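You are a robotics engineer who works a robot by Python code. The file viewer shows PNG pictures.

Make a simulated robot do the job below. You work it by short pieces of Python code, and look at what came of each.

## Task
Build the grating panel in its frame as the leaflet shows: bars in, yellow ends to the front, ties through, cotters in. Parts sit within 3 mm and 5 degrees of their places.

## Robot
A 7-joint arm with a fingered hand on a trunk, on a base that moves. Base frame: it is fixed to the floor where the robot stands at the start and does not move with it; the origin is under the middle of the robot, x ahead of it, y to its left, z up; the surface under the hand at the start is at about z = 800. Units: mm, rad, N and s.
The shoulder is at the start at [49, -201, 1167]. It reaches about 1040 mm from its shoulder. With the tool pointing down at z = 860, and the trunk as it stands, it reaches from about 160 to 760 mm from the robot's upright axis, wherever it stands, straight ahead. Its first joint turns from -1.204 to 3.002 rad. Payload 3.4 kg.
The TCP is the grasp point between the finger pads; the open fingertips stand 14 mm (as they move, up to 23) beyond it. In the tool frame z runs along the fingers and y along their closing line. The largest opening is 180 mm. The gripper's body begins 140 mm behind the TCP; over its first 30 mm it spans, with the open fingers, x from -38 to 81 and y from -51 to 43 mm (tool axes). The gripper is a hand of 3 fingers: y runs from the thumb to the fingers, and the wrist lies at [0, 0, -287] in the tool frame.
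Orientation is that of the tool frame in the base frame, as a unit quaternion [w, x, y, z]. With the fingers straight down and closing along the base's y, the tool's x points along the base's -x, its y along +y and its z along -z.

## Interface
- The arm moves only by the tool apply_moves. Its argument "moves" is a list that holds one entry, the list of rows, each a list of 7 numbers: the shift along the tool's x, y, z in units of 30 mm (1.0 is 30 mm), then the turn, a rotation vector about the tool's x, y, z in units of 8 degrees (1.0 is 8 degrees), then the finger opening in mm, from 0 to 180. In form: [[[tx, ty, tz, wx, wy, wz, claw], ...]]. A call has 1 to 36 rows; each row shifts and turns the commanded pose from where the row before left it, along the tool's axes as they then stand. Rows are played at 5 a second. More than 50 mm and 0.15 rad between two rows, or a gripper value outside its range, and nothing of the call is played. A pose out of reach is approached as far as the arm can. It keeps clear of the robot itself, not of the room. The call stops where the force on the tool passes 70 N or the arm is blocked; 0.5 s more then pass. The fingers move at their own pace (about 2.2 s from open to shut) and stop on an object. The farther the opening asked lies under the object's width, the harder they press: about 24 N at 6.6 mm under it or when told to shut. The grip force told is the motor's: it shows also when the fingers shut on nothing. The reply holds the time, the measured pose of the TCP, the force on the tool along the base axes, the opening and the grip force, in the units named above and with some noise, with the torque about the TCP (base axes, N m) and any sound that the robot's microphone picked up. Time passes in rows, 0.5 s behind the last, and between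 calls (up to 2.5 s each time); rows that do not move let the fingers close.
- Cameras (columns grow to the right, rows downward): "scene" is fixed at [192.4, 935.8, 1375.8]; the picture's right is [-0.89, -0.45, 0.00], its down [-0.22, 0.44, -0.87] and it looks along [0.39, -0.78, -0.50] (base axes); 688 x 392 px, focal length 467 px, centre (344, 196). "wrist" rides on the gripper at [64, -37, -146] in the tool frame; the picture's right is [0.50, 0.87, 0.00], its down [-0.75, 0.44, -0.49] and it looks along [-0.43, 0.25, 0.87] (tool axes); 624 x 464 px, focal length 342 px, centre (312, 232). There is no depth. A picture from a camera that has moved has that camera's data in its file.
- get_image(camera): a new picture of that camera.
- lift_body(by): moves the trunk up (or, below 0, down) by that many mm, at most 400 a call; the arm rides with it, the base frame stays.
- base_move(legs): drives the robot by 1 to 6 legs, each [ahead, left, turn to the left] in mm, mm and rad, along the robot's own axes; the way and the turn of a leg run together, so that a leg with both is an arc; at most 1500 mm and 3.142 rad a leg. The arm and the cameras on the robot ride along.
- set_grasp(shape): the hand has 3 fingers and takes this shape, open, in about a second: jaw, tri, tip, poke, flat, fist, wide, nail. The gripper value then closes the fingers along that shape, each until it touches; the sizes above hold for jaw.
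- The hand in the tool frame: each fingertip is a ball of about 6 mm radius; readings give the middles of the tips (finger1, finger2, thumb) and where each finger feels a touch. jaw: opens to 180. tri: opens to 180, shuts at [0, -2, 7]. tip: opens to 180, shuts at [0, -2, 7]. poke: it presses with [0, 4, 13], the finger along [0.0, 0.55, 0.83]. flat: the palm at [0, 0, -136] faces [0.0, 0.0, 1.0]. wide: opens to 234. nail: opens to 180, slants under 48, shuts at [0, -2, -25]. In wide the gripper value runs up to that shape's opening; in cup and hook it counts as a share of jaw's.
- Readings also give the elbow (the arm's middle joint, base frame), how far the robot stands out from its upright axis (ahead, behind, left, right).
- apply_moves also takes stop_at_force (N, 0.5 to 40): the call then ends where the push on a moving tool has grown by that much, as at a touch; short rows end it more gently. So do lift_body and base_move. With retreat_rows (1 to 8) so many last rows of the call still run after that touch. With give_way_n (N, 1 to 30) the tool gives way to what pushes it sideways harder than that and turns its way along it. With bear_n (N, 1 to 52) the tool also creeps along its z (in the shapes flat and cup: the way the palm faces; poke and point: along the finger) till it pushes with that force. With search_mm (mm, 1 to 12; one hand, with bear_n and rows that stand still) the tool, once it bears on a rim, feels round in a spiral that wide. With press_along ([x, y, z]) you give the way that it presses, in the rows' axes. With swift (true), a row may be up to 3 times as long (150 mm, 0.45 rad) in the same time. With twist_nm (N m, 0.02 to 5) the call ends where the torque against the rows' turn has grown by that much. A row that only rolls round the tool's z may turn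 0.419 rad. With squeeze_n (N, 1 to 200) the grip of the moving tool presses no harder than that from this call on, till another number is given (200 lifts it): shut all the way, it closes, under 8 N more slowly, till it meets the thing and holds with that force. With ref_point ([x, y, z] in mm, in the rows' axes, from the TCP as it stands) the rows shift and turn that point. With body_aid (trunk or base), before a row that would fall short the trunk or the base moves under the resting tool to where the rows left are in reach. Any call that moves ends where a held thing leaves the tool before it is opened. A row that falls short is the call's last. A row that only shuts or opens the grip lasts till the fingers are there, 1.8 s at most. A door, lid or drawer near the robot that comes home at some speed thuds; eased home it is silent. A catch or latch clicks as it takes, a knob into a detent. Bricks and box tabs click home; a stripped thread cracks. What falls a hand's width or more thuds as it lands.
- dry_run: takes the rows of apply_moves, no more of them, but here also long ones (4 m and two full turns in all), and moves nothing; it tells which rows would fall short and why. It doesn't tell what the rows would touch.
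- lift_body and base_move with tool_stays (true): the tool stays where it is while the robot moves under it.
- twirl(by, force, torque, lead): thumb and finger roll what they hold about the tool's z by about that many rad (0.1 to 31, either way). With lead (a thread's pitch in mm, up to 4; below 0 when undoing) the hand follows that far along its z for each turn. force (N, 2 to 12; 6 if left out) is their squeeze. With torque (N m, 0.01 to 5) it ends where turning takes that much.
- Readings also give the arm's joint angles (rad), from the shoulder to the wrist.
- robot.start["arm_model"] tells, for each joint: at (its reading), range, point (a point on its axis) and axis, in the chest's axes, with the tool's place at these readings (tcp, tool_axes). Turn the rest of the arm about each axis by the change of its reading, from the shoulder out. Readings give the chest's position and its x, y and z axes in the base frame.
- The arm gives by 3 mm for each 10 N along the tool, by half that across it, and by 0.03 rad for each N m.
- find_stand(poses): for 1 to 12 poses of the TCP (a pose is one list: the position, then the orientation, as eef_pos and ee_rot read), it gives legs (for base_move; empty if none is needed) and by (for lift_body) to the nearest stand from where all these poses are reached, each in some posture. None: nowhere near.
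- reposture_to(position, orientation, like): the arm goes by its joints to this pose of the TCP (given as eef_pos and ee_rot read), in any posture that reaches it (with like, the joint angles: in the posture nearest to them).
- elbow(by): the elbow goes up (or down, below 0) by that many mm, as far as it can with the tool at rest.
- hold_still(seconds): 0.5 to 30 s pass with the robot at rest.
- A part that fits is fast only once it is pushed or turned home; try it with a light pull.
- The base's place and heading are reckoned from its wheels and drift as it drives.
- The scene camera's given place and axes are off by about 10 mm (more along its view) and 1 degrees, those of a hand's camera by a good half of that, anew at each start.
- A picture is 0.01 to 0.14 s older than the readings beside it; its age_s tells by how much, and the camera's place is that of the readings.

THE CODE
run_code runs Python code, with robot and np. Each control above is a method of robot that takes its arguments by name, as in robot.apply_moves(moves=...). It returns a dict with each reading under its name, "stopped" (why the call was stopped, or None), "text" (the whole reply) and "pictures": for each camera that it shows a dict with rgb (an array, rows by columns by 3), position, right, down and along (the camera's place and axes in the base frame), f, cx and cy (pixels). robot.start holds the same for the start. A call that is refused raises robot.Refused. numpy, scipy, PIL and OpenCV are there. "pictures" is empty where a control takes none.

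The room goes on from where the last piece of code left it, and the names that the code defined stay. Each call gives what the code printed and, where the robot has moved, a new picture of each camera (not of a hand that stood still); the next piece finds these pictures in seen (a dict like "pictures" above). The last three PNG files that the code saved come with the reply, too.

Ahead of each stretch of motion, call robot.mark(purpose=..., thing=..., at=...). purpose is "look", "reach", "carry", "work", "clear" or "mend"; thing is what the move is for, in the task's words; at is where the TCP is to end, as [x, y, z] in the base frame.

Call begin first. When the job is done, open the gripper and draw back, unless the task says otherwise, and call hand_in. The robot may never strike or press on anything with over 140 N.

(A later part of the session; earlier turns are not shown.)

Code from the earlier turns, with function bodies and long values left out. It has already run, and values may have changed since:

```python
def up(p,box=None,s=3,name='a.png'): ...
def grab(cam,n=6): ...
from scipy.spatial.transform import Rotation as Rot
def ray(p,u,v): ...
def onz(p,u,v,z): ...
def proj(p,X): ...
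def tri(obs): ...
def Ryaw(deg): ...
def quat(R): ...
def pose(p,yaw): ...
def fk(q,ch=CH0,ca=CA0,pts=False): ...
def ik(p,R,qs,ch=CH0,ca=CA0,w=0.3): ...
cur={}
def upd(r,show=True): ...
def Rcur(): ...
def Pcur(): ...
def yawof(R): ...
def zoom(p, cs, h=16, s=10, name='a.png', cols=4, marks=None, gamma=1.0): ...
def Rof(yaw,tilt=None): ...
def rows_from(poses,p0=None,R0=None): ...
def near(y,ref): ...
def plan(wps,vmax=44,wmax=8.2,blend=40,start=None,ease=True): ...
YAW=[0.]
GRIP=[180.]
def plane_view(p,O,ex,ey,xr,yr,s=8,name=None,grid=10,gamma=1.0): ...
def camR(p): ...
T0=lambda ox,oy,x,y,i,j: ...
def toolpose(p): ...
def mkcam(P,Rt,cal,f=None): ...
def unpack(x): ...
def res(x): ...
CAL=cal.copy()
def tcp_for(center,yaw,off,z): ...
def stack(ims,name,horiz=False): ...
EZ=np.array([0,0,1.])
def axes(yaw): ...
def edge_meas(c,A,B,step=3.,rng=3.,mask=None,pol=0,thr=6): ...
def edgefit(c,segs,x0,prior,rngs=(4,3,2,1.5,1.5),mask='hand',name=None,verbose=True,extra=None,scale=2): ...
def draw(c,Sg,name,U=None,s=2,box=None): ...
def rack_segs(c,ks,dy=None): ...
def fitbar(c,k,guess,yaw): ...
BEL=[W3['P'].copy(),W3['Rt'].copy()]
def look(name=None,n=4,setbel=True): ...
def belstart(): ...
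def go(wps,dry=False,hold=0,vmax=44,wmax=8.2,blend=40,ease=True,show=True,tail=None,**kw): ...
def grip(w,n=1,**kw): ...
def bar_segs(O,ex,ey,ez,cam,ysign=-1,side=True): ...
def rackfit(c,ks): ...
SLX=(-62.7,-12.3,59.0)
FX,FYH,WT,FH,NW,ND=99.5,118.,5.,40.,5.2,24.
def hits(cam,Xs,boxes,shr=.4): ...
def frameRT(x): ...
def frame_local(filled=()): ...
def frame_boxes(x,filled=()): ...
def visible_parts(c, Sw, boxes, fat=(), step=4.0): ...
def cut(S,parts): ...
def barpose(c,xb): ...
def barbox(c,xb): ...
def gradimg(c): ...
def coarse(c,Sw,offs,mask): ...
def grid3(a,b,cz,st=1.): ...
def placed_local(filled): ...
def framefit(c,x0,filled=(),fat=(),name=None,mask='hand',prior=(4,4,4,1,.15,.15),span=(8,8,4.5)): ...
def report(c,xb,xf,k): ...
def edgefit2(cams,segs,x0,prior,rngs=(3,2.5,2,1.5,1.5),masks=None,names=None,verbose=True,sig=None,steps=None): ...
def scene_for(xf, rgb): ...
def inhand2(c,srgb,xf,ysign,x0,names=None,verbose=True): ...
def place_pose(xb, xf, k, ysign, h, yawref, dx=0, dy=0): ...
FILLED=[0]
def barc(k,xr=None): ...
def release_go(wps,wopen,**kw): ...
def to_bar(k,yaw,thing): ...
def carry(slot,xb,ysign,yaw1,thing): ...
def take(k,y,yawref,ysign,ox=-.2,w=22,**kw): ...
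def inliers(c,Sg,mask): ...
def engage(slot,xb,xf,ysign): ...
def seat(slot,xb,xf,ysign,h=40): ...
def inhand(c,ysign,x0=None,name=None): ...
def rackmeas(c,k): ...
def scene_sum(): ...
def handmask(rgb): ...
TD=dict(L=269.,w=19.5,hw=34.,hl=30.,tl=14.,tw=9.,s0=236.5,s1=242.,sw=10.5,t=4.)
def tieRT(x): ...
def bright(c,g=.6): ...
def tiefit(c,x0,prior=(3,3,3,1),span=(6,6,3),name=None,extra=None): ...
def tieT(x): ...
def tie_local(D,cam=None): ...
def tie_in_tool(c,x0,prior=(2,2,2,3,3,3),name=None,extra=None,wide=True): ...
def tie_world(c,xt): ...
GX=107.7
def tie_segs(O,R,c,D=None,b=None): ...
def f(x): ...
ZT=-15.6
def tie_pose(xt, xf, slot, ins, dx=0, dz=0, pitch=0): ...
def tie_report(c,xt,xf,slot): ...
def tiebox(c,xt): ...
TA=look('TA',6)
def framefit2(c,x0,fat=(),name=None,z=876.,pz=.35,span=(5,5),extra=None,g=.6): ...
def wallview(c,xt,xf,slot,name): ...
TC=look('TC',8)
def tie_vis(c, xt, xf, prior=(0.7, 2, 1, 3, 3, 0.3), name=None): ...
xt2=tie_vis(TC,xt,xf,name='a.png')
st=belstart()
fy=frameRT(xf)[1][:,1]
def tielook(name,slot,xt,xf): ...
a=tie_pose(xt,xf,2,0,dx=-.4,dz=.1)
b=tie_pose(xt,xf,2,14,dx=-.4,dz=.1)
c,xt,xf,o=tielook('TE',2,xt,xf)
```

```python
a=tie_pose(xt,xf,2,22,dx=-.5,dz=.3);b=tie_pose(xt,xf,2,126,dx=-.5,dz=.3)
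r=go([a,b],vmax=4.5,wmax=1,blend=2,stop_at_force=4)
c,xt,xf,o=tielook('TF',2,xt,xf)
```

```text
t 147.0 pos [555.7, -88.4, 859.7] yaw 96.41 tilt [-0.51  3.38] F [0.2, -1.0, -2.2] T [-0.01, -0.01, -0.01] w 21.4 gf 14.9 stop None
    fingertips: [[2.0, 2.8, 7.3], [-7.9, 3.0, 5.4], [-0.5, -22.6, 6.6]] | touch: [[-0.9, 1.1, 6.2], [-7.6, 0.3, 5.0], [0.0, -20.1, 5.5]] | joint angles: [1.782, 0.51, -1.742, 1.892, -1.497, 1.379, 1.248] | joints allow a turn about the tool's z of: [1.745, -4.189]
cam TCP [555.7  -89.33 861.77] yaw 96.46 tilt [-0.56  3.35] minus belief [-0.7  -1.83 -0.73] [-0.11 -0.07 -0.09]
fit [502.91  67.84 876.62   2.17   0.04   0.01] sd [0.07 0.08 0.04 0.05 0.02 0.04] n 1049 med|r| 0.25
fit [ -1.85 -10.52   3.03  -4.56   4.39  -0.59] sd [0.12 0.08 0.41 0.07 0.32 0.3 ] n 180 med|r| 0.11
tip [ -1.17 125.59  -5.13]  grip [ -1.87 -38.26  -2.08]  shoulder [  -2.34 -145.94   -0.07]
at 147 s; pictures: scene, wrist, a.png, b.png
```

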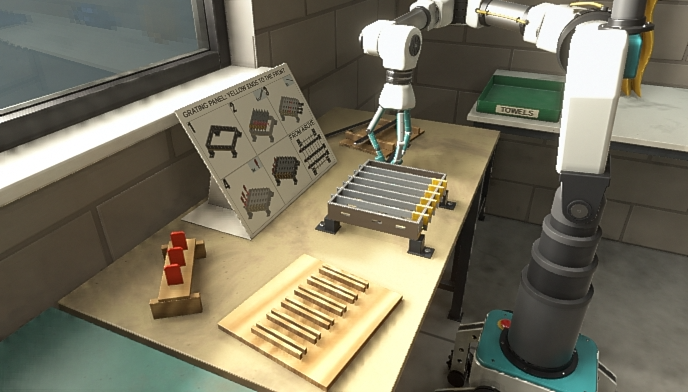

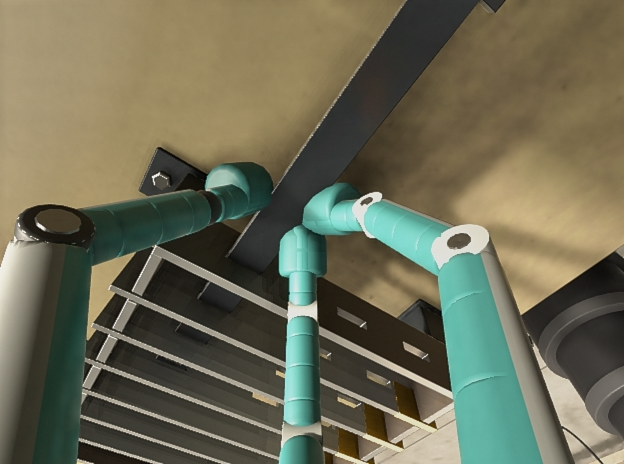

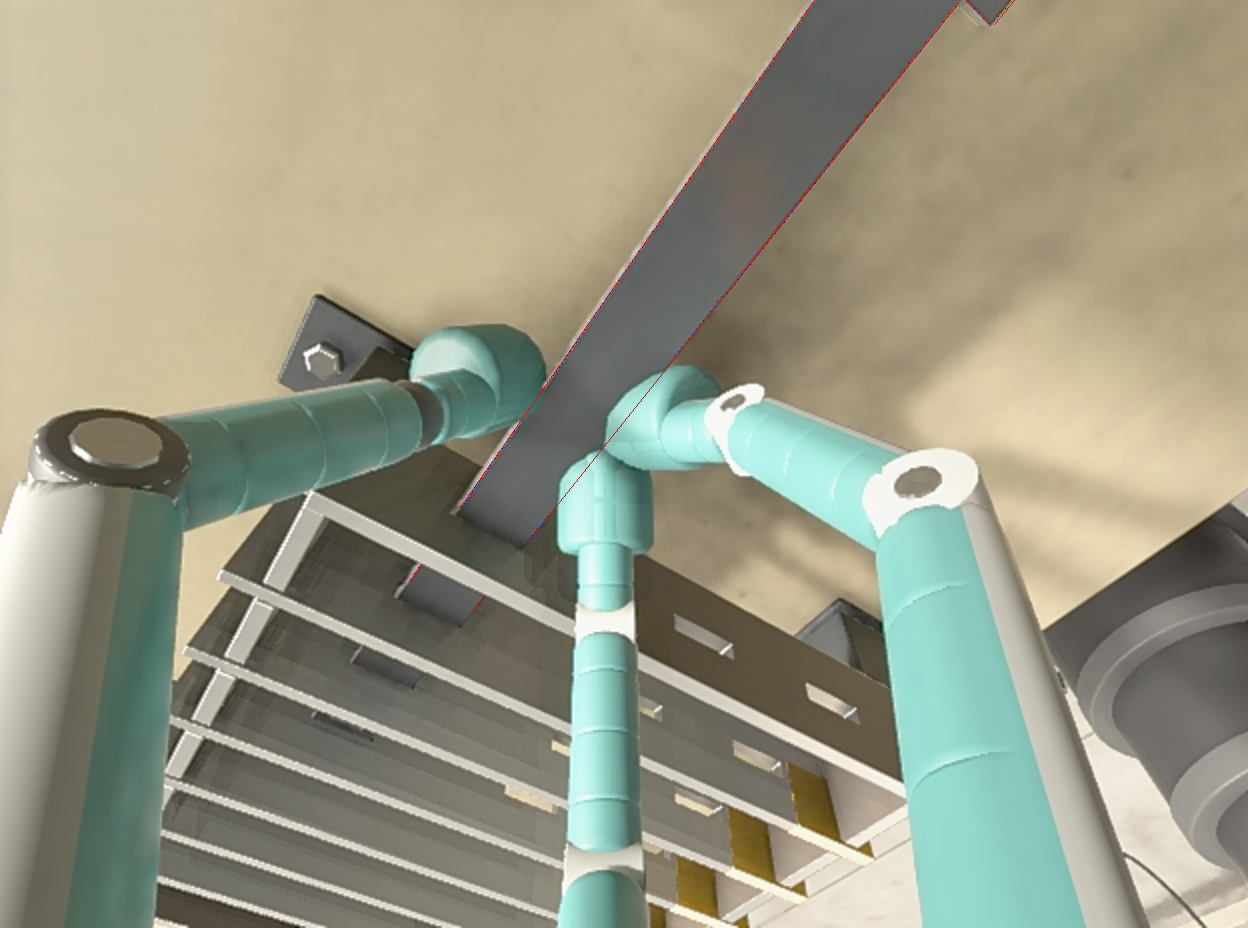

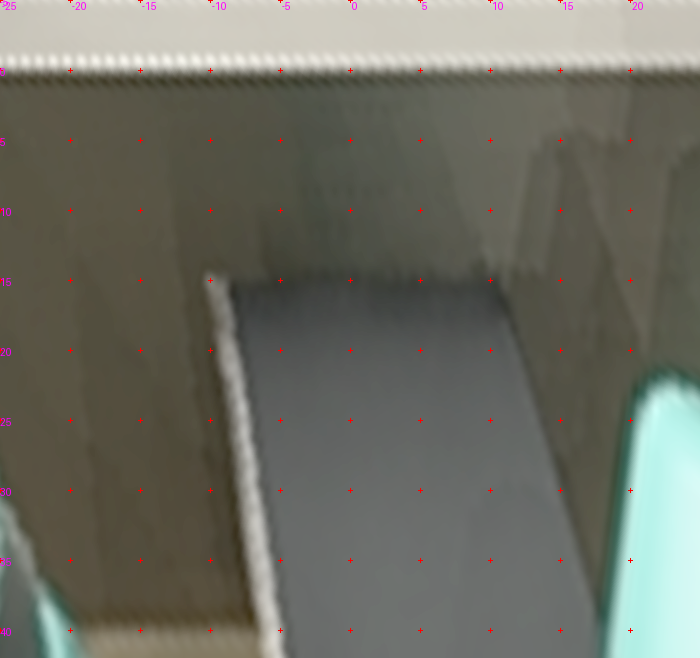

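```python
def push_pose(xf,slot,gap,dz=0):
    # shut fingertips `gap` mm behind the wall's outer face
    Of,Rf=frameRT(xf[:4]);P=Of+Rf@[SLX[slot]-.7,-FYH-gap-12.3,-15.5+dz]
    return (P,xf[3]+120,0,Rf[:,0]*30)
def behind_head(xf,slot,rear):
    st=belstart();Of,Rf=frameRT(xf[:4]);fy=Rf[:,1];p=BEL[0].copy()
    p1=p-9*fy-3.5*BEL[1][:,1];q=push_pose(xf,slot,rear+10)
    first=rows_from([(p1,BEL[1],34)],BEL[0],BEL[1])
    poses,end=plan([(p1-12*fy+[0,0,34],st[3],34,st[5:]),(q[0]+[0,0,36]+0*fy,q[1],0,q[3]),q],vmax=30,blend=[18,22],start=np.r_[p1,st[3],34,st[5:]])
    rows=first+[[0,0,0,0,0,0,34]]+rows_from(poses,p1,BEL[1])
    d=robot.dry_run(moves=[rows]);print(len(rows),d['text'])
    if 'every row' not in d['text']: return None
    r=upd(robot.apply_moves(moves=[rows],squeeze_n=15));YAW[0]=end[3];GRIP[0]=0
    BEL[0],BEL[1]=(Pcur(),Rcur()) if r['stopped'] else (poses[-1][0].copy(),poses[-1][1].copy())
    return r
q=push_pose(xf,2,187);robot.mark(purpose='reach',thing='first tie',at=[float(v) for v in q[0]])
r=behind_head(xf,2,177)
c=look('TG',8);up(bright(c),None,2,'a.png');up(grab('scene',6),(330,70,470,200),8,'c.png')
```

```text
11 every row is in reach
fingertips at the last pose, as now bent (base frame): [[571.0, -245.0, 853.0], [567.0, -239.0, 858.0], [593.0, -232.0, 861.0]]
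t 149.8 pos [571.4, -246.3, 859.0] yaw 125.95 tilt [-1.34 28.55] F [0.6, -0.2, -0.1] T [0.0, -0.01, 0.03] w 0.0 gf 14.8 stop None
    fingertips: [[3.4, 1.7, 8.6], [-3.8, 1.8, 8.1], [-0.3, -5.4, 6.5]] | joint angles: [1.515, 1.206, -1.614, 1.927, -1.246, 1.112, 0.026] | joints allow a turn about the tool's z of: [2.967, -2.967]
cam TCP [ 572.57 -245.56  860.23] yaw 125.82 tilt [-1.25 28.58] minus belief [-0.64  1.46 -0.89] [-0.06  0.17  0.04]
at 150 s; pictures: scene, wrist, a.png, c.png
```

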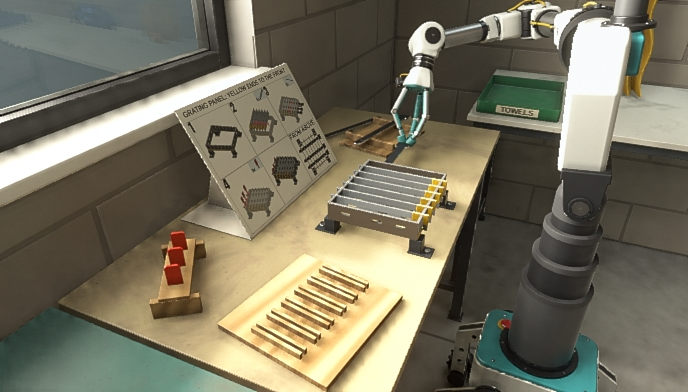

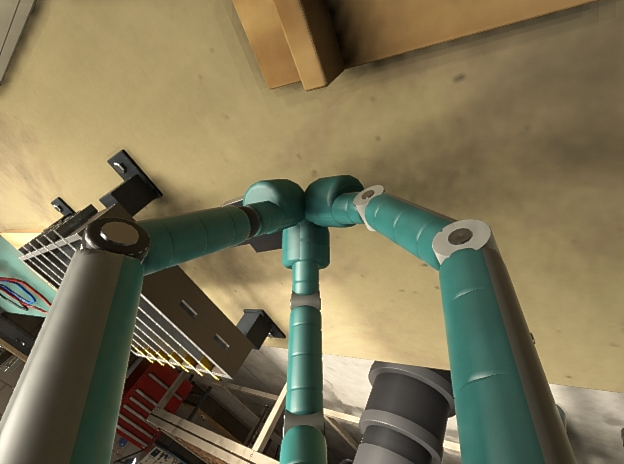

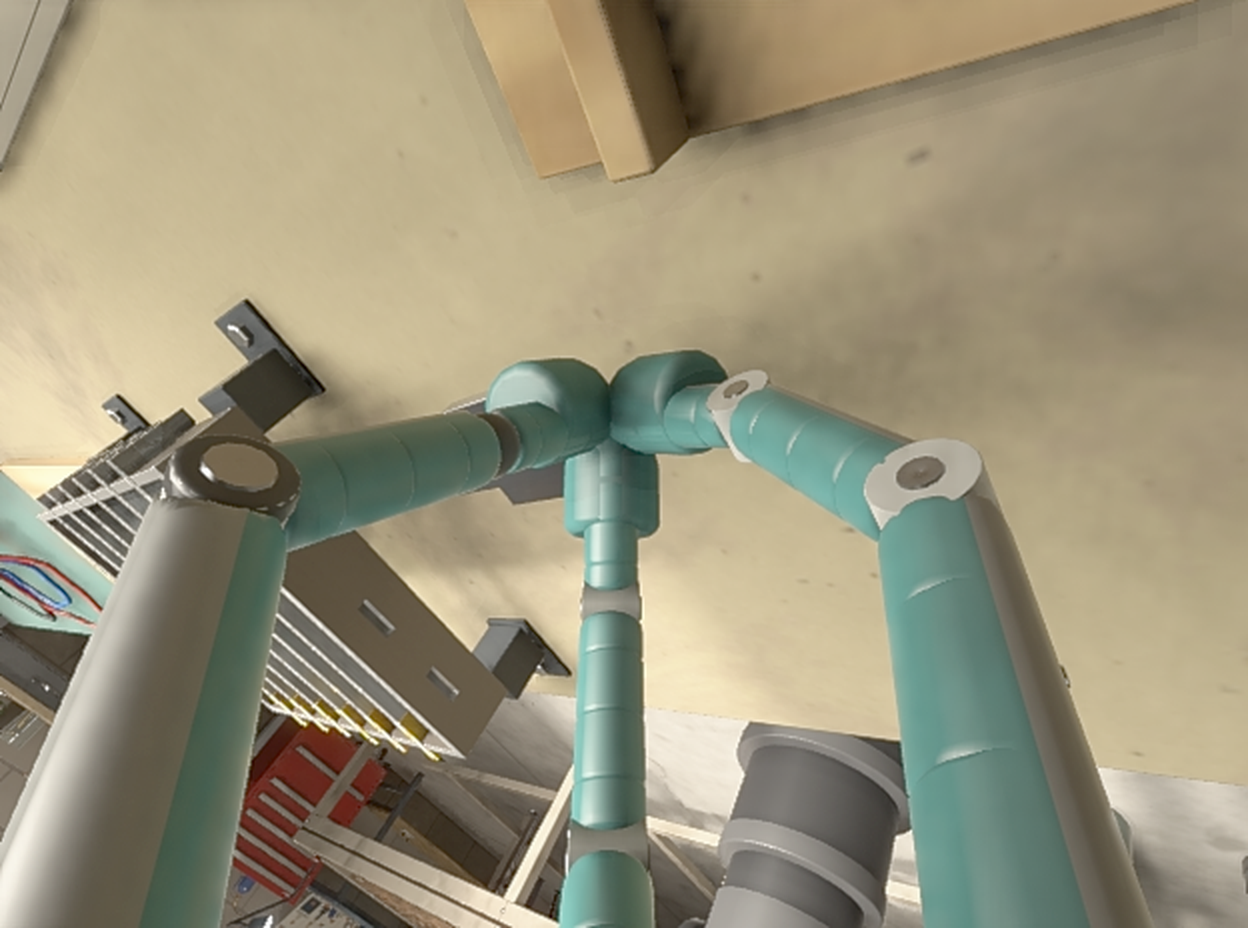

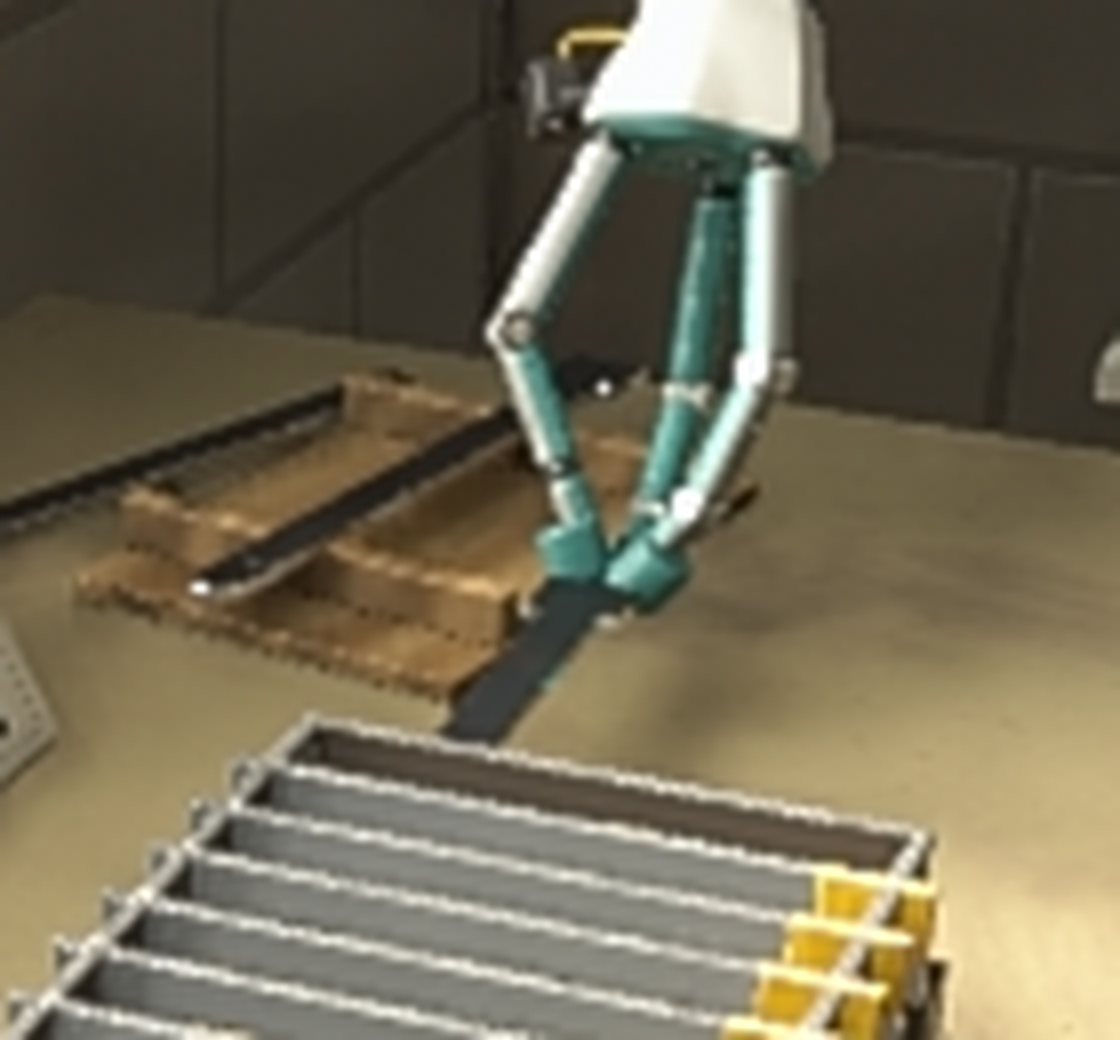

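```python
Sg=grab('scene',8)
xfg=framefit2(c,xf,span=(3,3));Of,Rf=frameRT(xfg)
def tie_at(xf,slot,ins,pitch=0,dx=-.7):
    Of,Rf=frameRT(xf);Rw=Rf@Rot.from_euler('ZY',[90,pitch],degrees=True).as_matrix()
    return Of+Rf@[SLX[slot]+dx,-FYH,ZT-.6]-Rw[:,0]*(TD['L']-ins),Rw
O,R=tie_at(xfg,2,124,-.7)
draw(bright(c),tie_segs(O,R,c),'a.png',None,6,(180,160,360,300))
sc=scene_for(xfg,Sg['rgb']);draw(sc,tie_segs(O,R,sc,b=0),'b.png',None,14,(365,110,425,170))
u=onz(c,257,251.7,(O)[2]);print('head corner in tie frame',R.T@(u-O))
print('tips in frame',[(Rf.T@(c['P']+c['Rt']@t-Of)-[SLX[2],-FYH,0]).round(1) for t in c['tips']],'head rear top',Rf.T@(O-31*R[:,0]-Of)-[SLX[2],-FYH,0])
```

```text
fit [502.4   69.94 875.65   2.27  -0.26  -0.12] sd [0.19 0.41 0.1  0.1  0.04 0.04] n 530 med|r| 0.38
head corner in tie frame [-2.72 14.79  0.05]
tips in frame [array([  -1.2, -198.9,  -26.4]), array([  -4.9, -193.8,  -22.8]), array([   3.1, -194.1,  -21.2])] head rear top [  -0.7  -178.56  -18.38]
at 150 s; pictures: a.png, b.png
```

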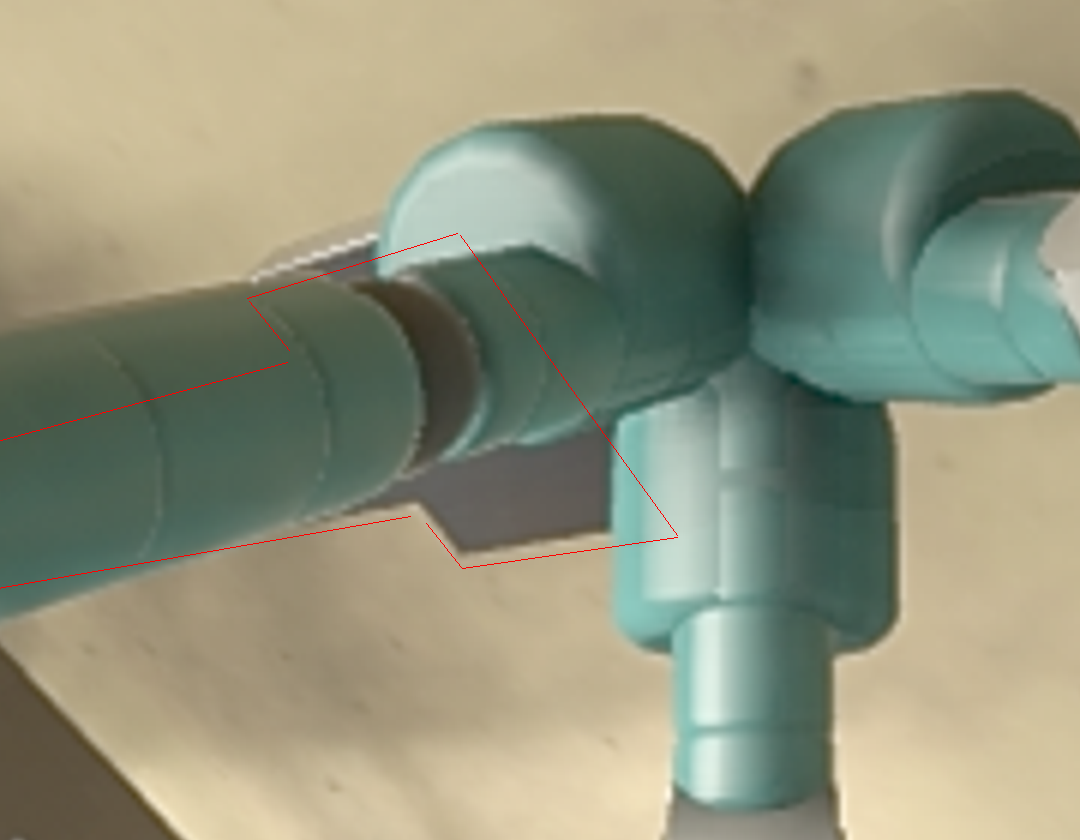

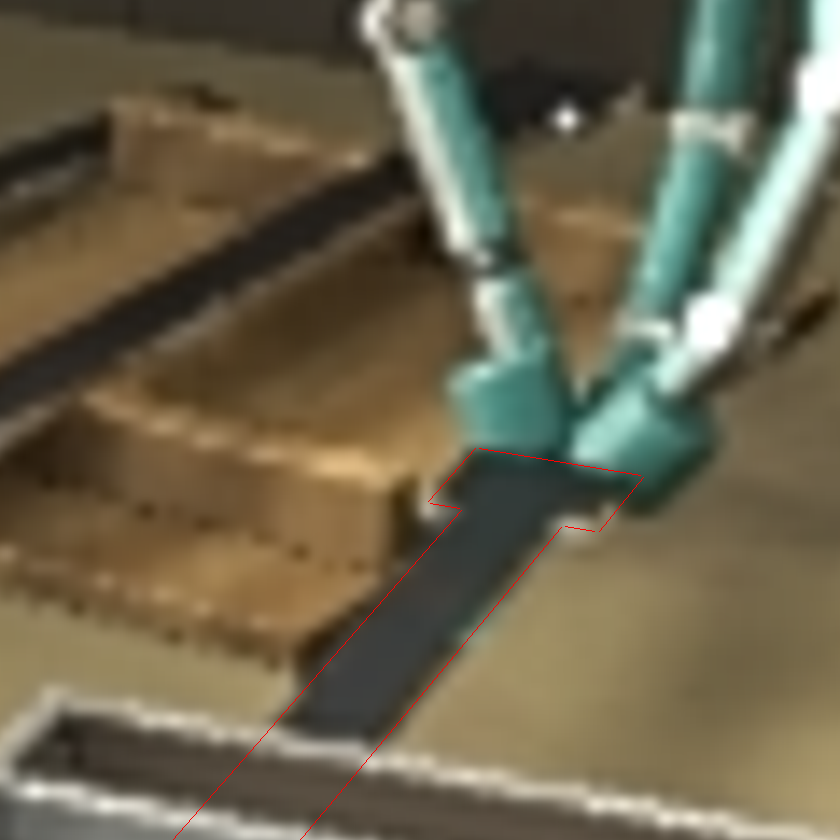

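```python
def push_home(xf,slot,F=7):
    q=push_pose(xf,slot,25,dz=.8);robot.mark(purpose='work',thing=THING,at=[float(v) for v in q[0]])
    a=push_pose(xf,slot,150,dz=.8);b=push_pose(xf,slot,37,dz=.8)
    p1,_=plan([a,b],vmax=5.5,start=belstart(),ease=False);p2,_=plan([q],vmax=2.2,start=np.r_[b[0],b[1],0,b[3]],ease=False)
    rows=rows_from(p1+p2,BEL[0],BEL[1]);print(len(rows))
    r=upd(robot.apply_moves(moves=[rows[:36]],stop_at_force=F))
    BEL[0],BEL[1]=(Pcur(),Rcur()) if r['stopped'] else ((p1+p2)[:36][-1][0].copy(),(p1+p2)[:36][-1][1].copy())
    return r
THING='first tie'
xfp_=np.r_[502.7,68.5,876,2.2]
r=push_home(xfp_,2)
c=look('TH',8);xfh=framefit2(c,xfp_,span=(3,3));Of,Rf=frameRT(xfh)
print('tips in frame',[(Rf.T@(c['P']+c['Rt']@t-Of)-[SLX[2],-FYH,0]).round(1) for t in c['tips']])
O,R=tie_at(xfh,2,TD['L']);draw(bright(c),tie_segs(O,R,c),'a.png',None,2)
up(grab('scene',8),(300,120,470,260),7,'c.png')
```

```text
34
t 157.5 pos [566.9, -90.9, 859.0] yaw 126.15 tilt [-1.01 28.72] F [-0.7, -3.7, 0.0] T [-0.01, 0.0, 0.06] w 0.0 gf 14.6 stop stopped in row 34: the force on the tool changed by as much as was asked; the commanded pose now lies on the row's line, as far along as the tool got
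    fingertips: [[3.4, 1.7, 8.6], [-2.5, 2.9, 7.2], [0.2, -4.0, 6.2]] | joint angles: [1.59, 0.848, -1.662, 1.963, -1.4, 1.0, 0.456] | joints allow a turn about the tool's z of: [2.618, -3.316] | stopped in row 34: the force on the tool changed by as much as was asked; the commanded pose now lies on the row's line, as far along as the tool got
cam TCP [567.02 -88.66 861.86] yaw 126.08 tilt [-0.99 28.87] minus belief [0.12 2.24 2.86] [ 0.17  0.04 -0.11]
fit [503.35  68.74 876.83   2.24   0.02  -0.1 ] sd [0.17 0.16 0.07 0.07 0.02 0.03] n 848 med|r| 0.31
tips in frame [array([ -1.3, -40.7, -24.4]), array([ -5.3, -37.5, -20.9]), array([  2. , -37.1, -19.5])]
at 158 s; pictures: scene, wrist, a.png, c.png
```

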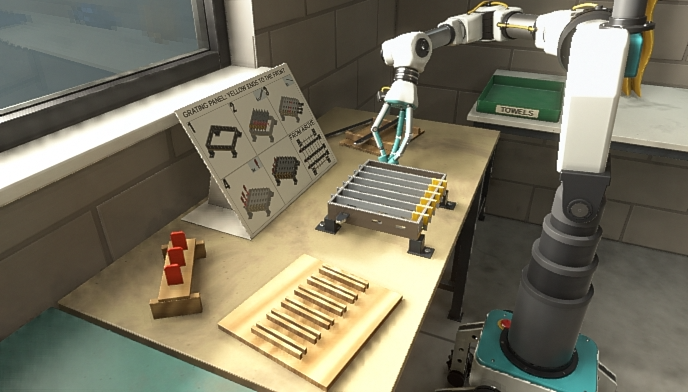

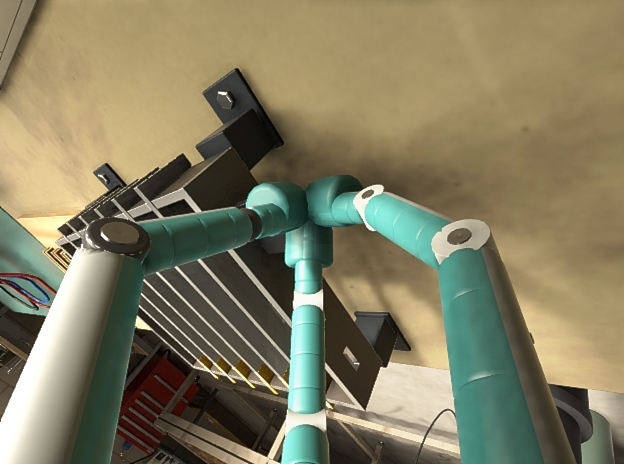

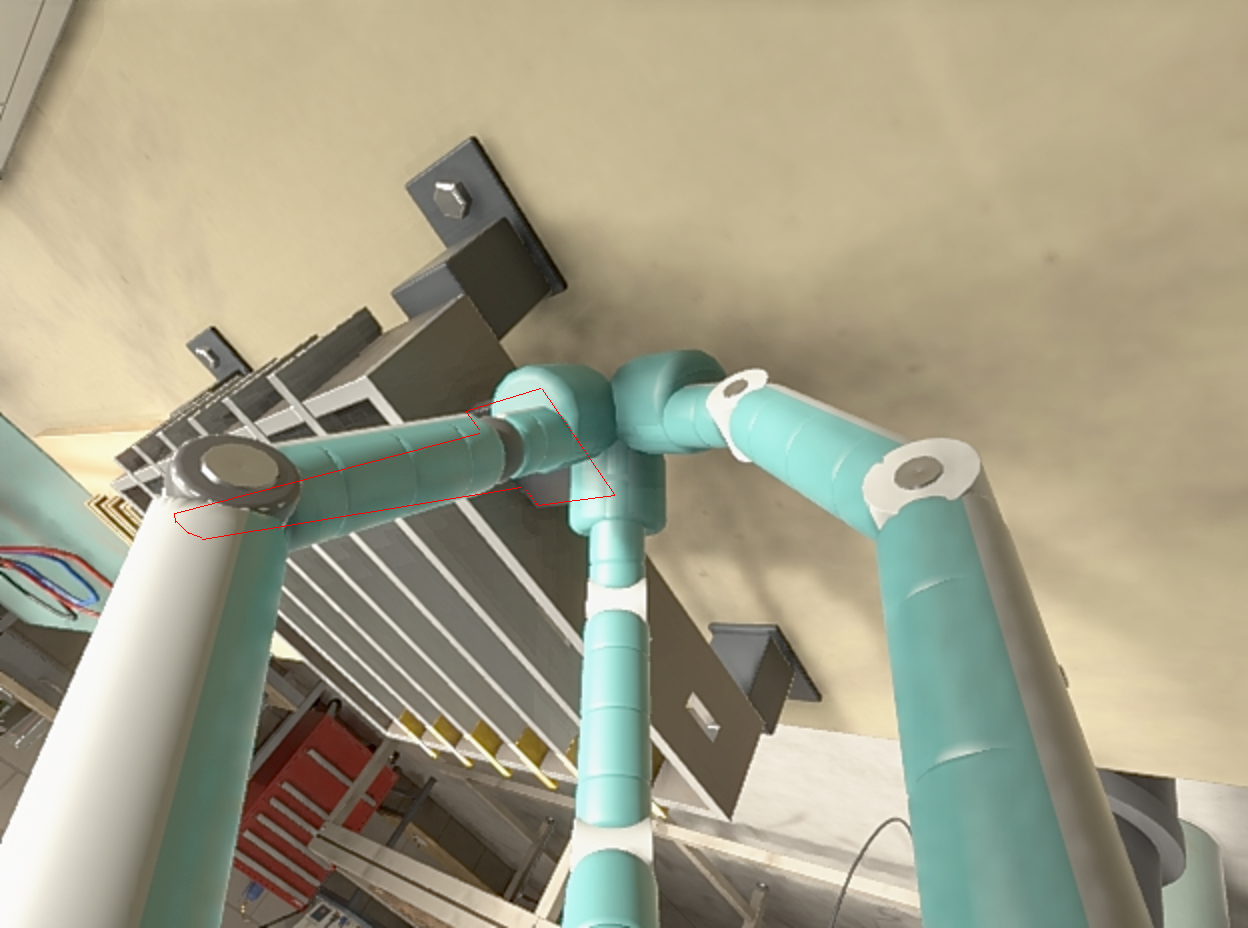

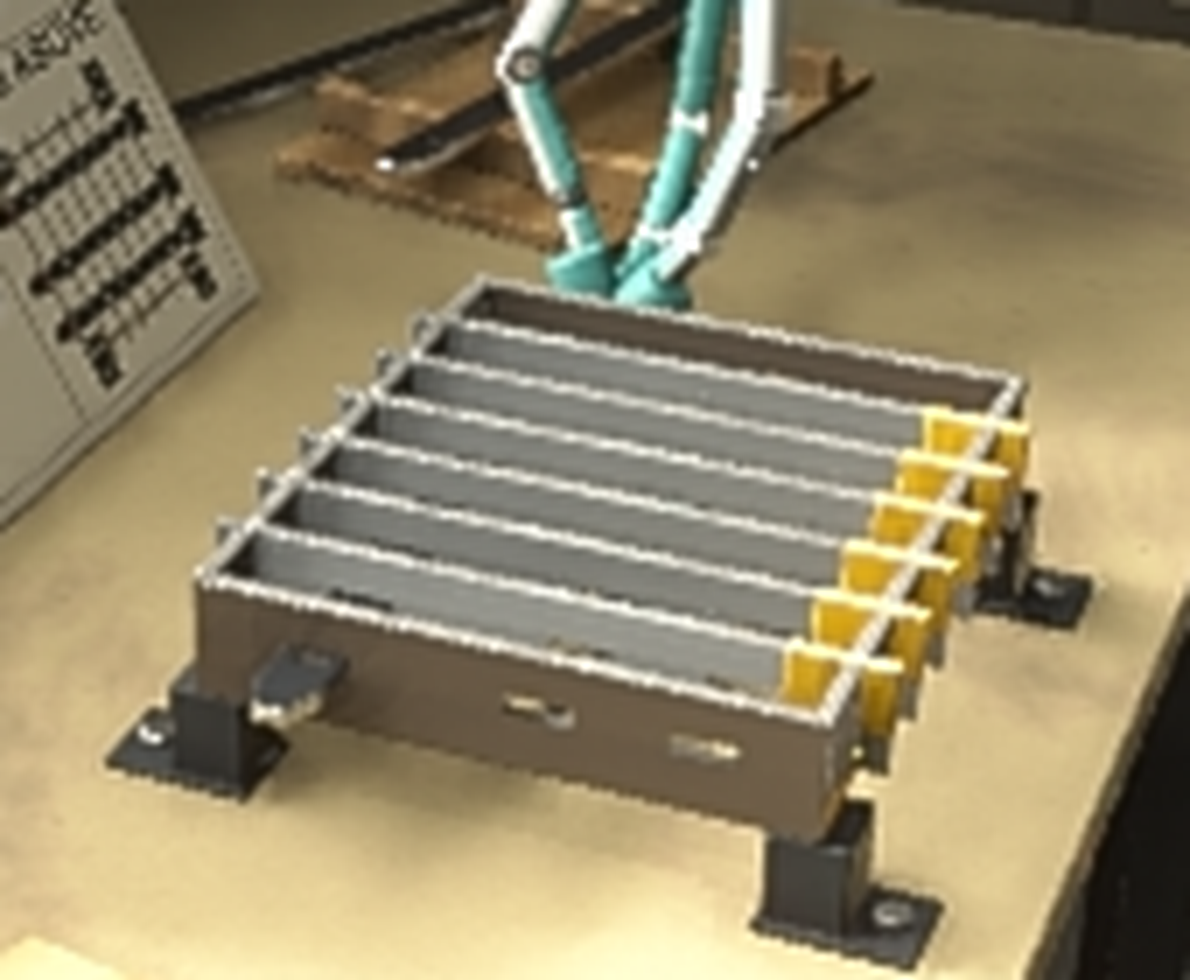

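```python
THING='second tie'
O,R=tieRT([669.2,-474.5,835.3,80.5]);t=tcp_for(O+GX*R[:,0],80.5,(0,-7),903)
robot.mark(purpose='reach',thing=THING,at=[float(t[0]),float(t[1]),839])
st=belstart();p=BEL[0].copy()
r=go([(p+[1,-35,22],st[3]-3,5,st[5:]*.92),((t[0]-25,t[1]+60,915),88,36,st[5:]*.15),(t,80.5,40)],vmax=38,blend=[20,40])
c=look('U1',6);x2=tiefit(c,[669.2,-474.5,835.3,80.3],prior=(3,3,.6,1),span=(6,6,0),name='a.png')
```

```text
t 160.0 pos [680.6, -368.0, 901.5] yaw 80.59 tilt [ 0.07 -0.09] F [-0.3, -0.5, 0.3] T [-0.01, 0.0, 0.0] w 37.0 gf 0.0 stop None
    fingertips: [[22.5, 13.0, 8.7], [-21.7, 13.1, 7.9], [-0.3, -26.1, 7.6]] | joint angles: [1.855, 0.97, -1.765, 1.597, -1.475, 1.529, 0.771] | joints allow a turn about the tool's z of: [2.269, -3.665]
cam TCP [ 680.71 -367.61  900.82] yaw 80.74 tilt [ 0.16 -0.17] minus belief [ 0.64 -0.49 -2.18] [-0.17 -0.16  0.24]
coarse [ 0. -3.  0.] 0.112 0.11
fit [ 669.36 -476.56  834.81   80.3 ] sd [0.07 0.49 0.38 0.02] n 246 med|r| 0.17
at 160 s; pictures: scene, wrist, a.png
```

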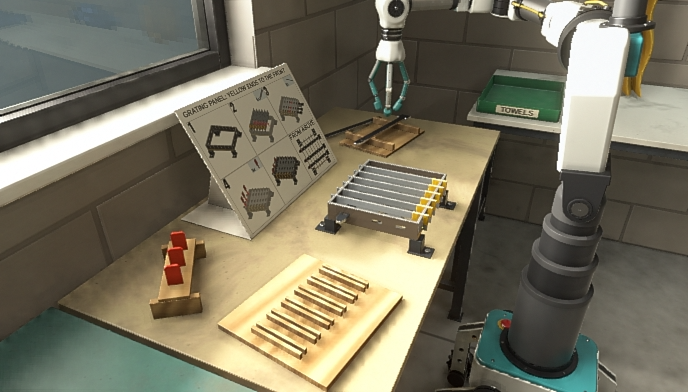

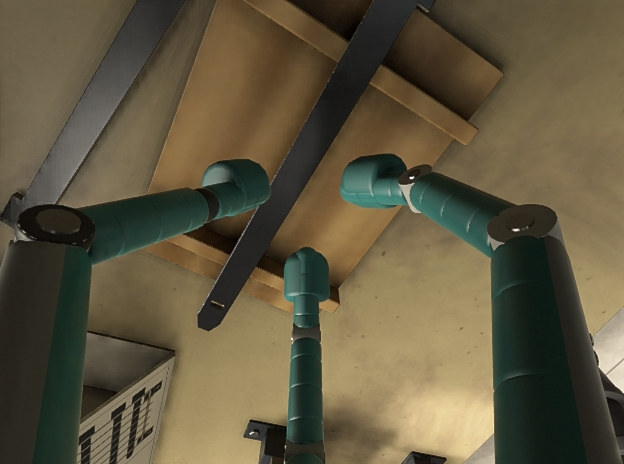

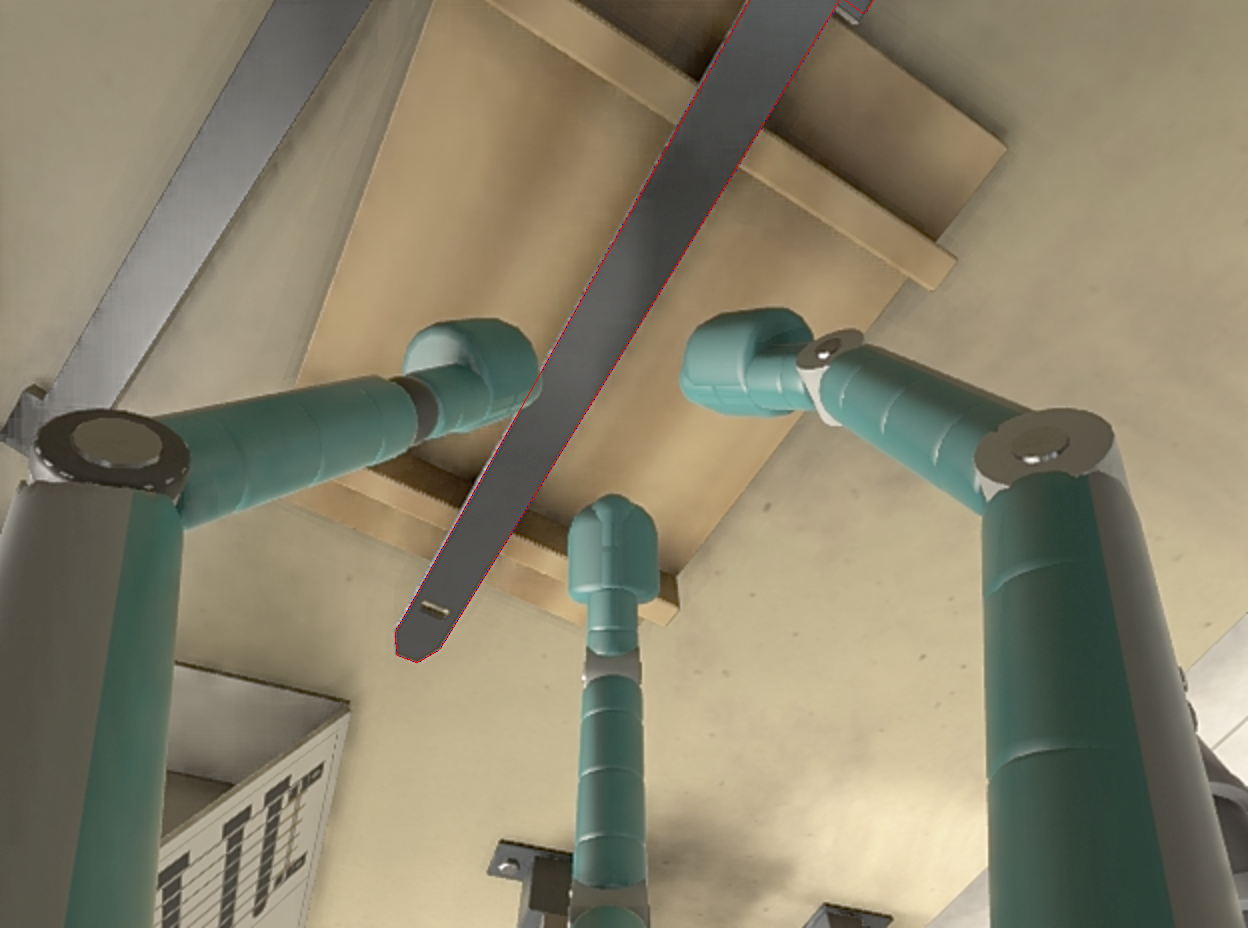

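```python
O,R=tieRT(x2)
plane_view(c,O,R[:,0],R[:,1],(-12,20),(-5,22),24,'a.png',grid=2,gamma=.55)
O7_,R7_=tie_world(TA,[-1.75,-10.95,0.82,-3.55,1.57,-0.56])
plane_view(TA,O7_,R7_[:,0],R7_[:,1],(-12,20),(-5,22),24,'b.png',grid=2,gamma=.55)
```

```text
at 160 s; pictures: a.png, b.png
```

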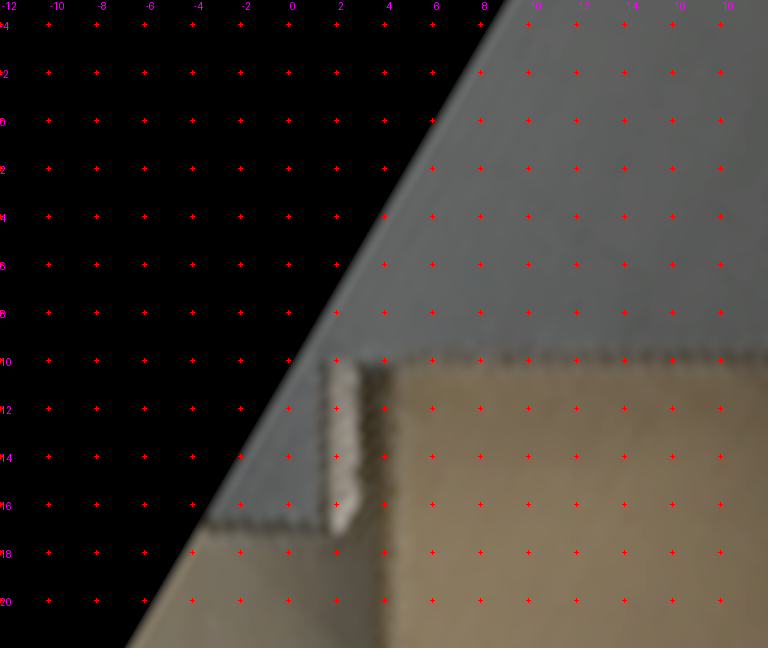

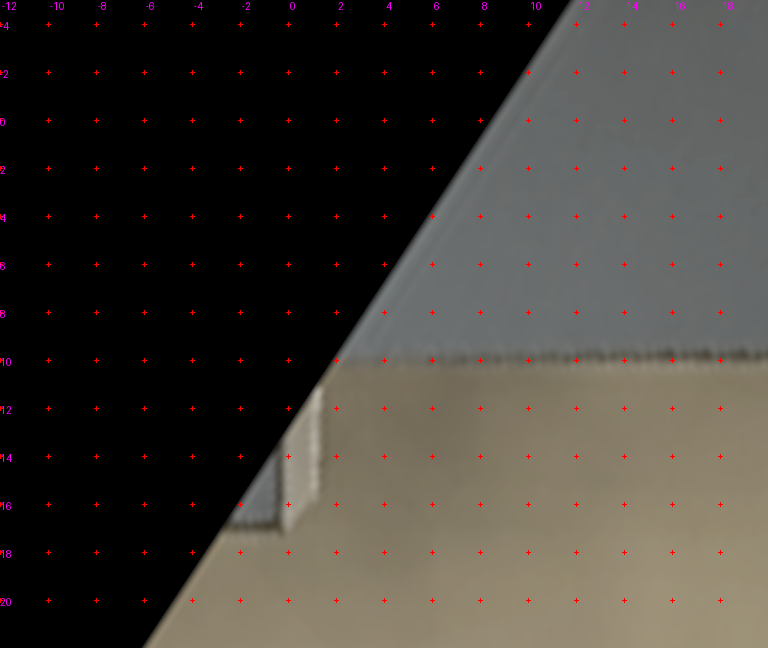

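```python
O,R=tieRT(x2);O=O+2.0*R[:,0]
t=tcp_for(O+108*R[:,0],x2[3],(0,-7.2),838.2)
r=go([((t[0],t[1],t[2]+22),x2[3],38),(t,x2[3],36)],blend=8,vmax=16,hold=1)
c=look('U2',6);x2b=tiefit(c,x2,prior=(2,2,2,1),span=(3,3,3),name='a.png');O2,R2=tieRT(x2b)
print('by fit',c['Rt'].T@(O2+GX*R2[:,0]-c['P']),'by pose',c['Rt'].T@(O+GX*R[:,0]-c['P']))
```

```text
t 161.5 pos [681.8, -366.9, 841.3] yaw 80.35 tilt [-0.18 -0.15] F [0.3, 0.4, -0.1] T [-0.01, 0.0, -0.04] w 35.2 gf 0.1 stop None
    fingertips: [[22.5, 13.0, 8.7], [-21.4, 12.2, 6.8], [0.2, -25.4, 7.1]] | joint angles: [1.758, 0.96, -1.785, 1.585, -1.527, 1.435, 0.782] | joints allow a turn about the tool's z of: [2.269, -3.665]
cam TCP [ 682.32 -367.14  841.59] yaw 80.24 tilt [-0.19 -0.07] minus belief [ 1.54 -0.23  3.39] [-0.07  0.19 -0.07]
coarse [ 0. -2.  3.] 0.115 0.114
fit [ 669.72 -474.69  835.83   80.25] sd [0.06 0.45 0.25 0.01] n 303 med|r| 0.24
by fit [ 0.42 -5.81  5.75] by pose [ 0.32 -5.67  6.77]
at 162 s; pictures: scene, wrist, a.png
```

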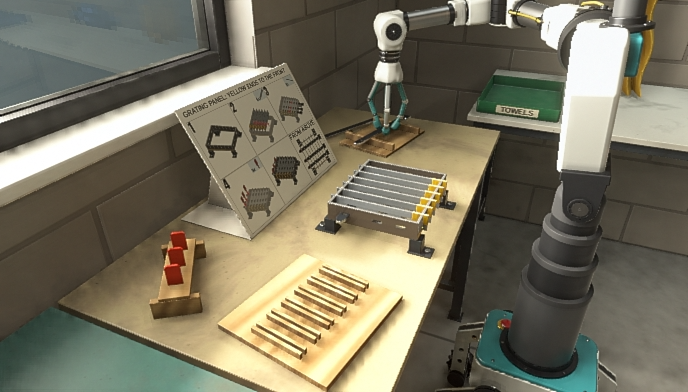

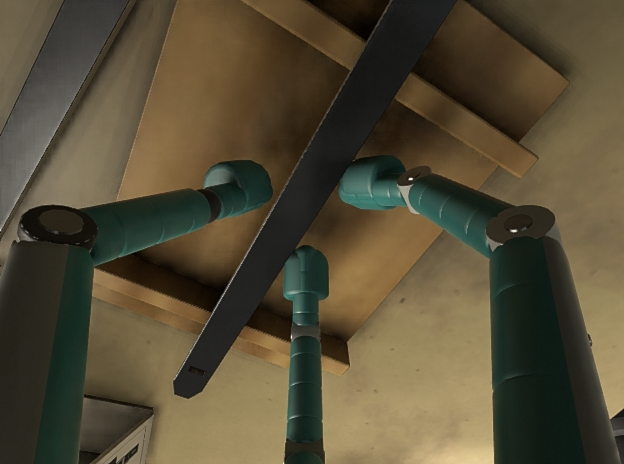

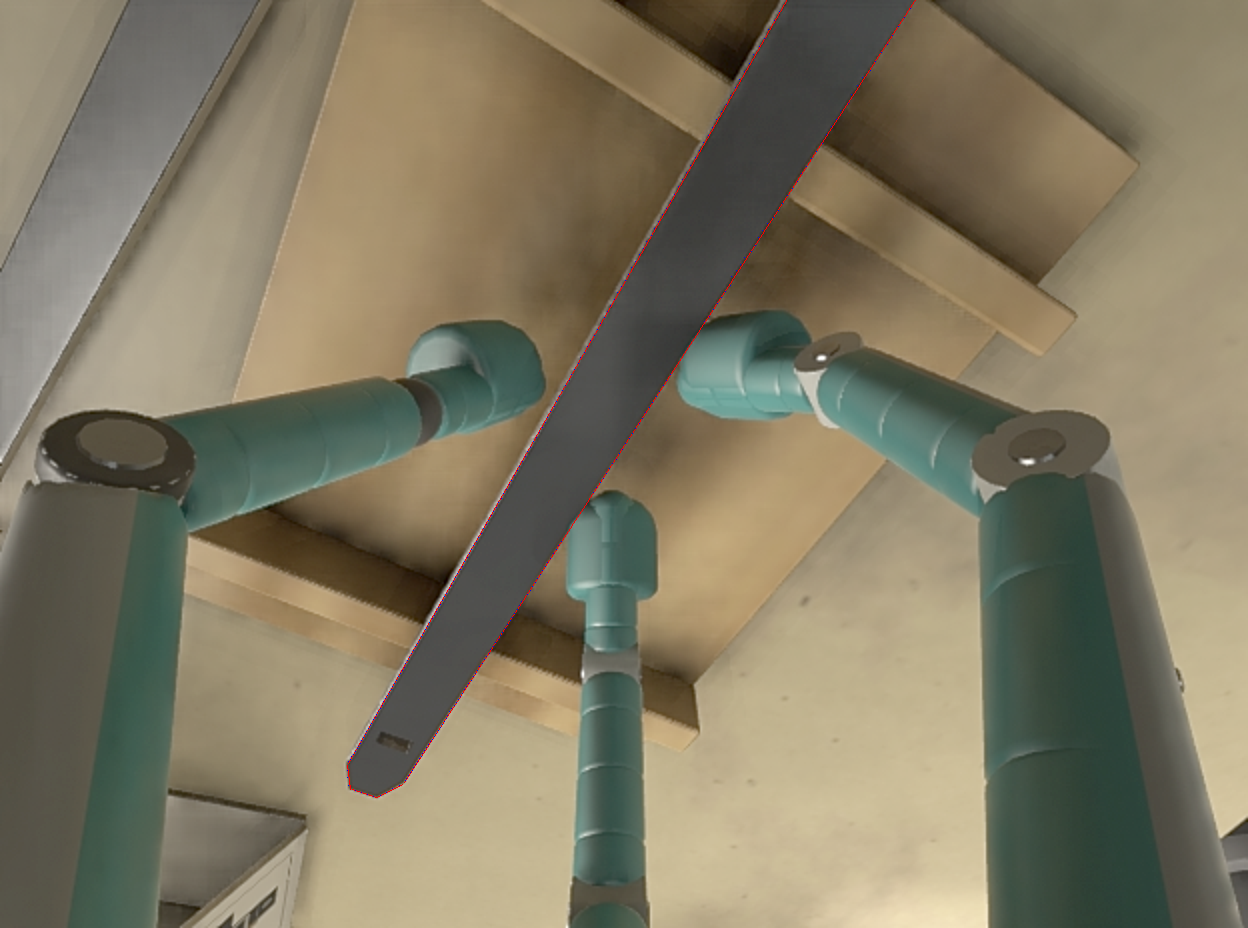

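```python
p=BEL[0]+[0,0,-2.5]+BEL[1][:,1]*0.9;st=belstart()
r=go([(p,st[3],36)],vmax=3,ease=False,tail=[[0,0,0,0,0,0,36]]+[[0,0,0,0,0,0,0]]*8,squeeze_n=15)
if cur['grip_force']>10:
    robot.mark(purpose='carry',thing=THING,at=[490,-225,862])
    p=BEL[0].copy()
    r=go([((p[0],p[1],866),st[3],0)],vmax=8,hold=1)
    c=look('U3',6);xt=tie_in_tool(c,[-1.5,-9,1.5,-3,1,0],prior=(1.,2,2,3,3,.3),name='a.png')
```

```text
t 164.3 pos [681.0, -366.6, 836.9] yaw 80.35 tilt [-0.18 -0.15] F [-1.2, 0.1, -0.2] T [0.01, -0.03, 0.0] w 22.9 gf 15.4 stop None
    mean force: [-0.3, 0.0, -0.13] | fingertips: [[2.6, 5.8, 5.9], [-7.7, 4.0, 4.4], [-0.1, -21.9, 6.3]] | touch: [[0.8, 1.9, 5.8], [-5.4, 2.2, 4.9], [0.1, -18.9, 5.9]] | joint angles: [1.752, 0.962, -1.785, 1.59, -1.531, 1.429, 0.785] | joints allow a turn about the tool's z of: [2.094, -3.665]
t 165.9 pos [680.7, -366.6, 864.5] yaw 80.35 tilt [-0.18 -0.15] F [-0.8, -0.1, -1.9] T [0.02, 0.02, -0.03] w 23.3 gf 15.1 stop None
    fingertips: [[3.1, 2.9, 5.8], [-7.4, 2.3, 3.8], [0.3, -23.3, 7.1]] | touch: [[2.0, -0.2, 6.6], [-5.4, -0.4, 4.2], [0.4, -20.3, 7.0]] | joint angles: [1.787, 0.967, -1.765, 1.595, -1.511, 1.478, 0.785] | joints allow a turn about the tool's z of: [2.269, -3.665]
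cam TCP [ 680.76 -366.64  864.66] yaw 80.27 tilt [-0.2 -0.1] minus belief [-0.68  0.36 -1.34] [-0.1   0.2   0.03]
fit [ -4.41 -11.18   1.85  -0.78  -0.88  -0.14] sd [0.67 0.04 0.26 0.03 0.14 0.29] n 285 med|r| 0.10
[288, 288, 288, 288, 287, 287, 287, 287]
at 166 s; pictures: scene, wrist, a.png
```

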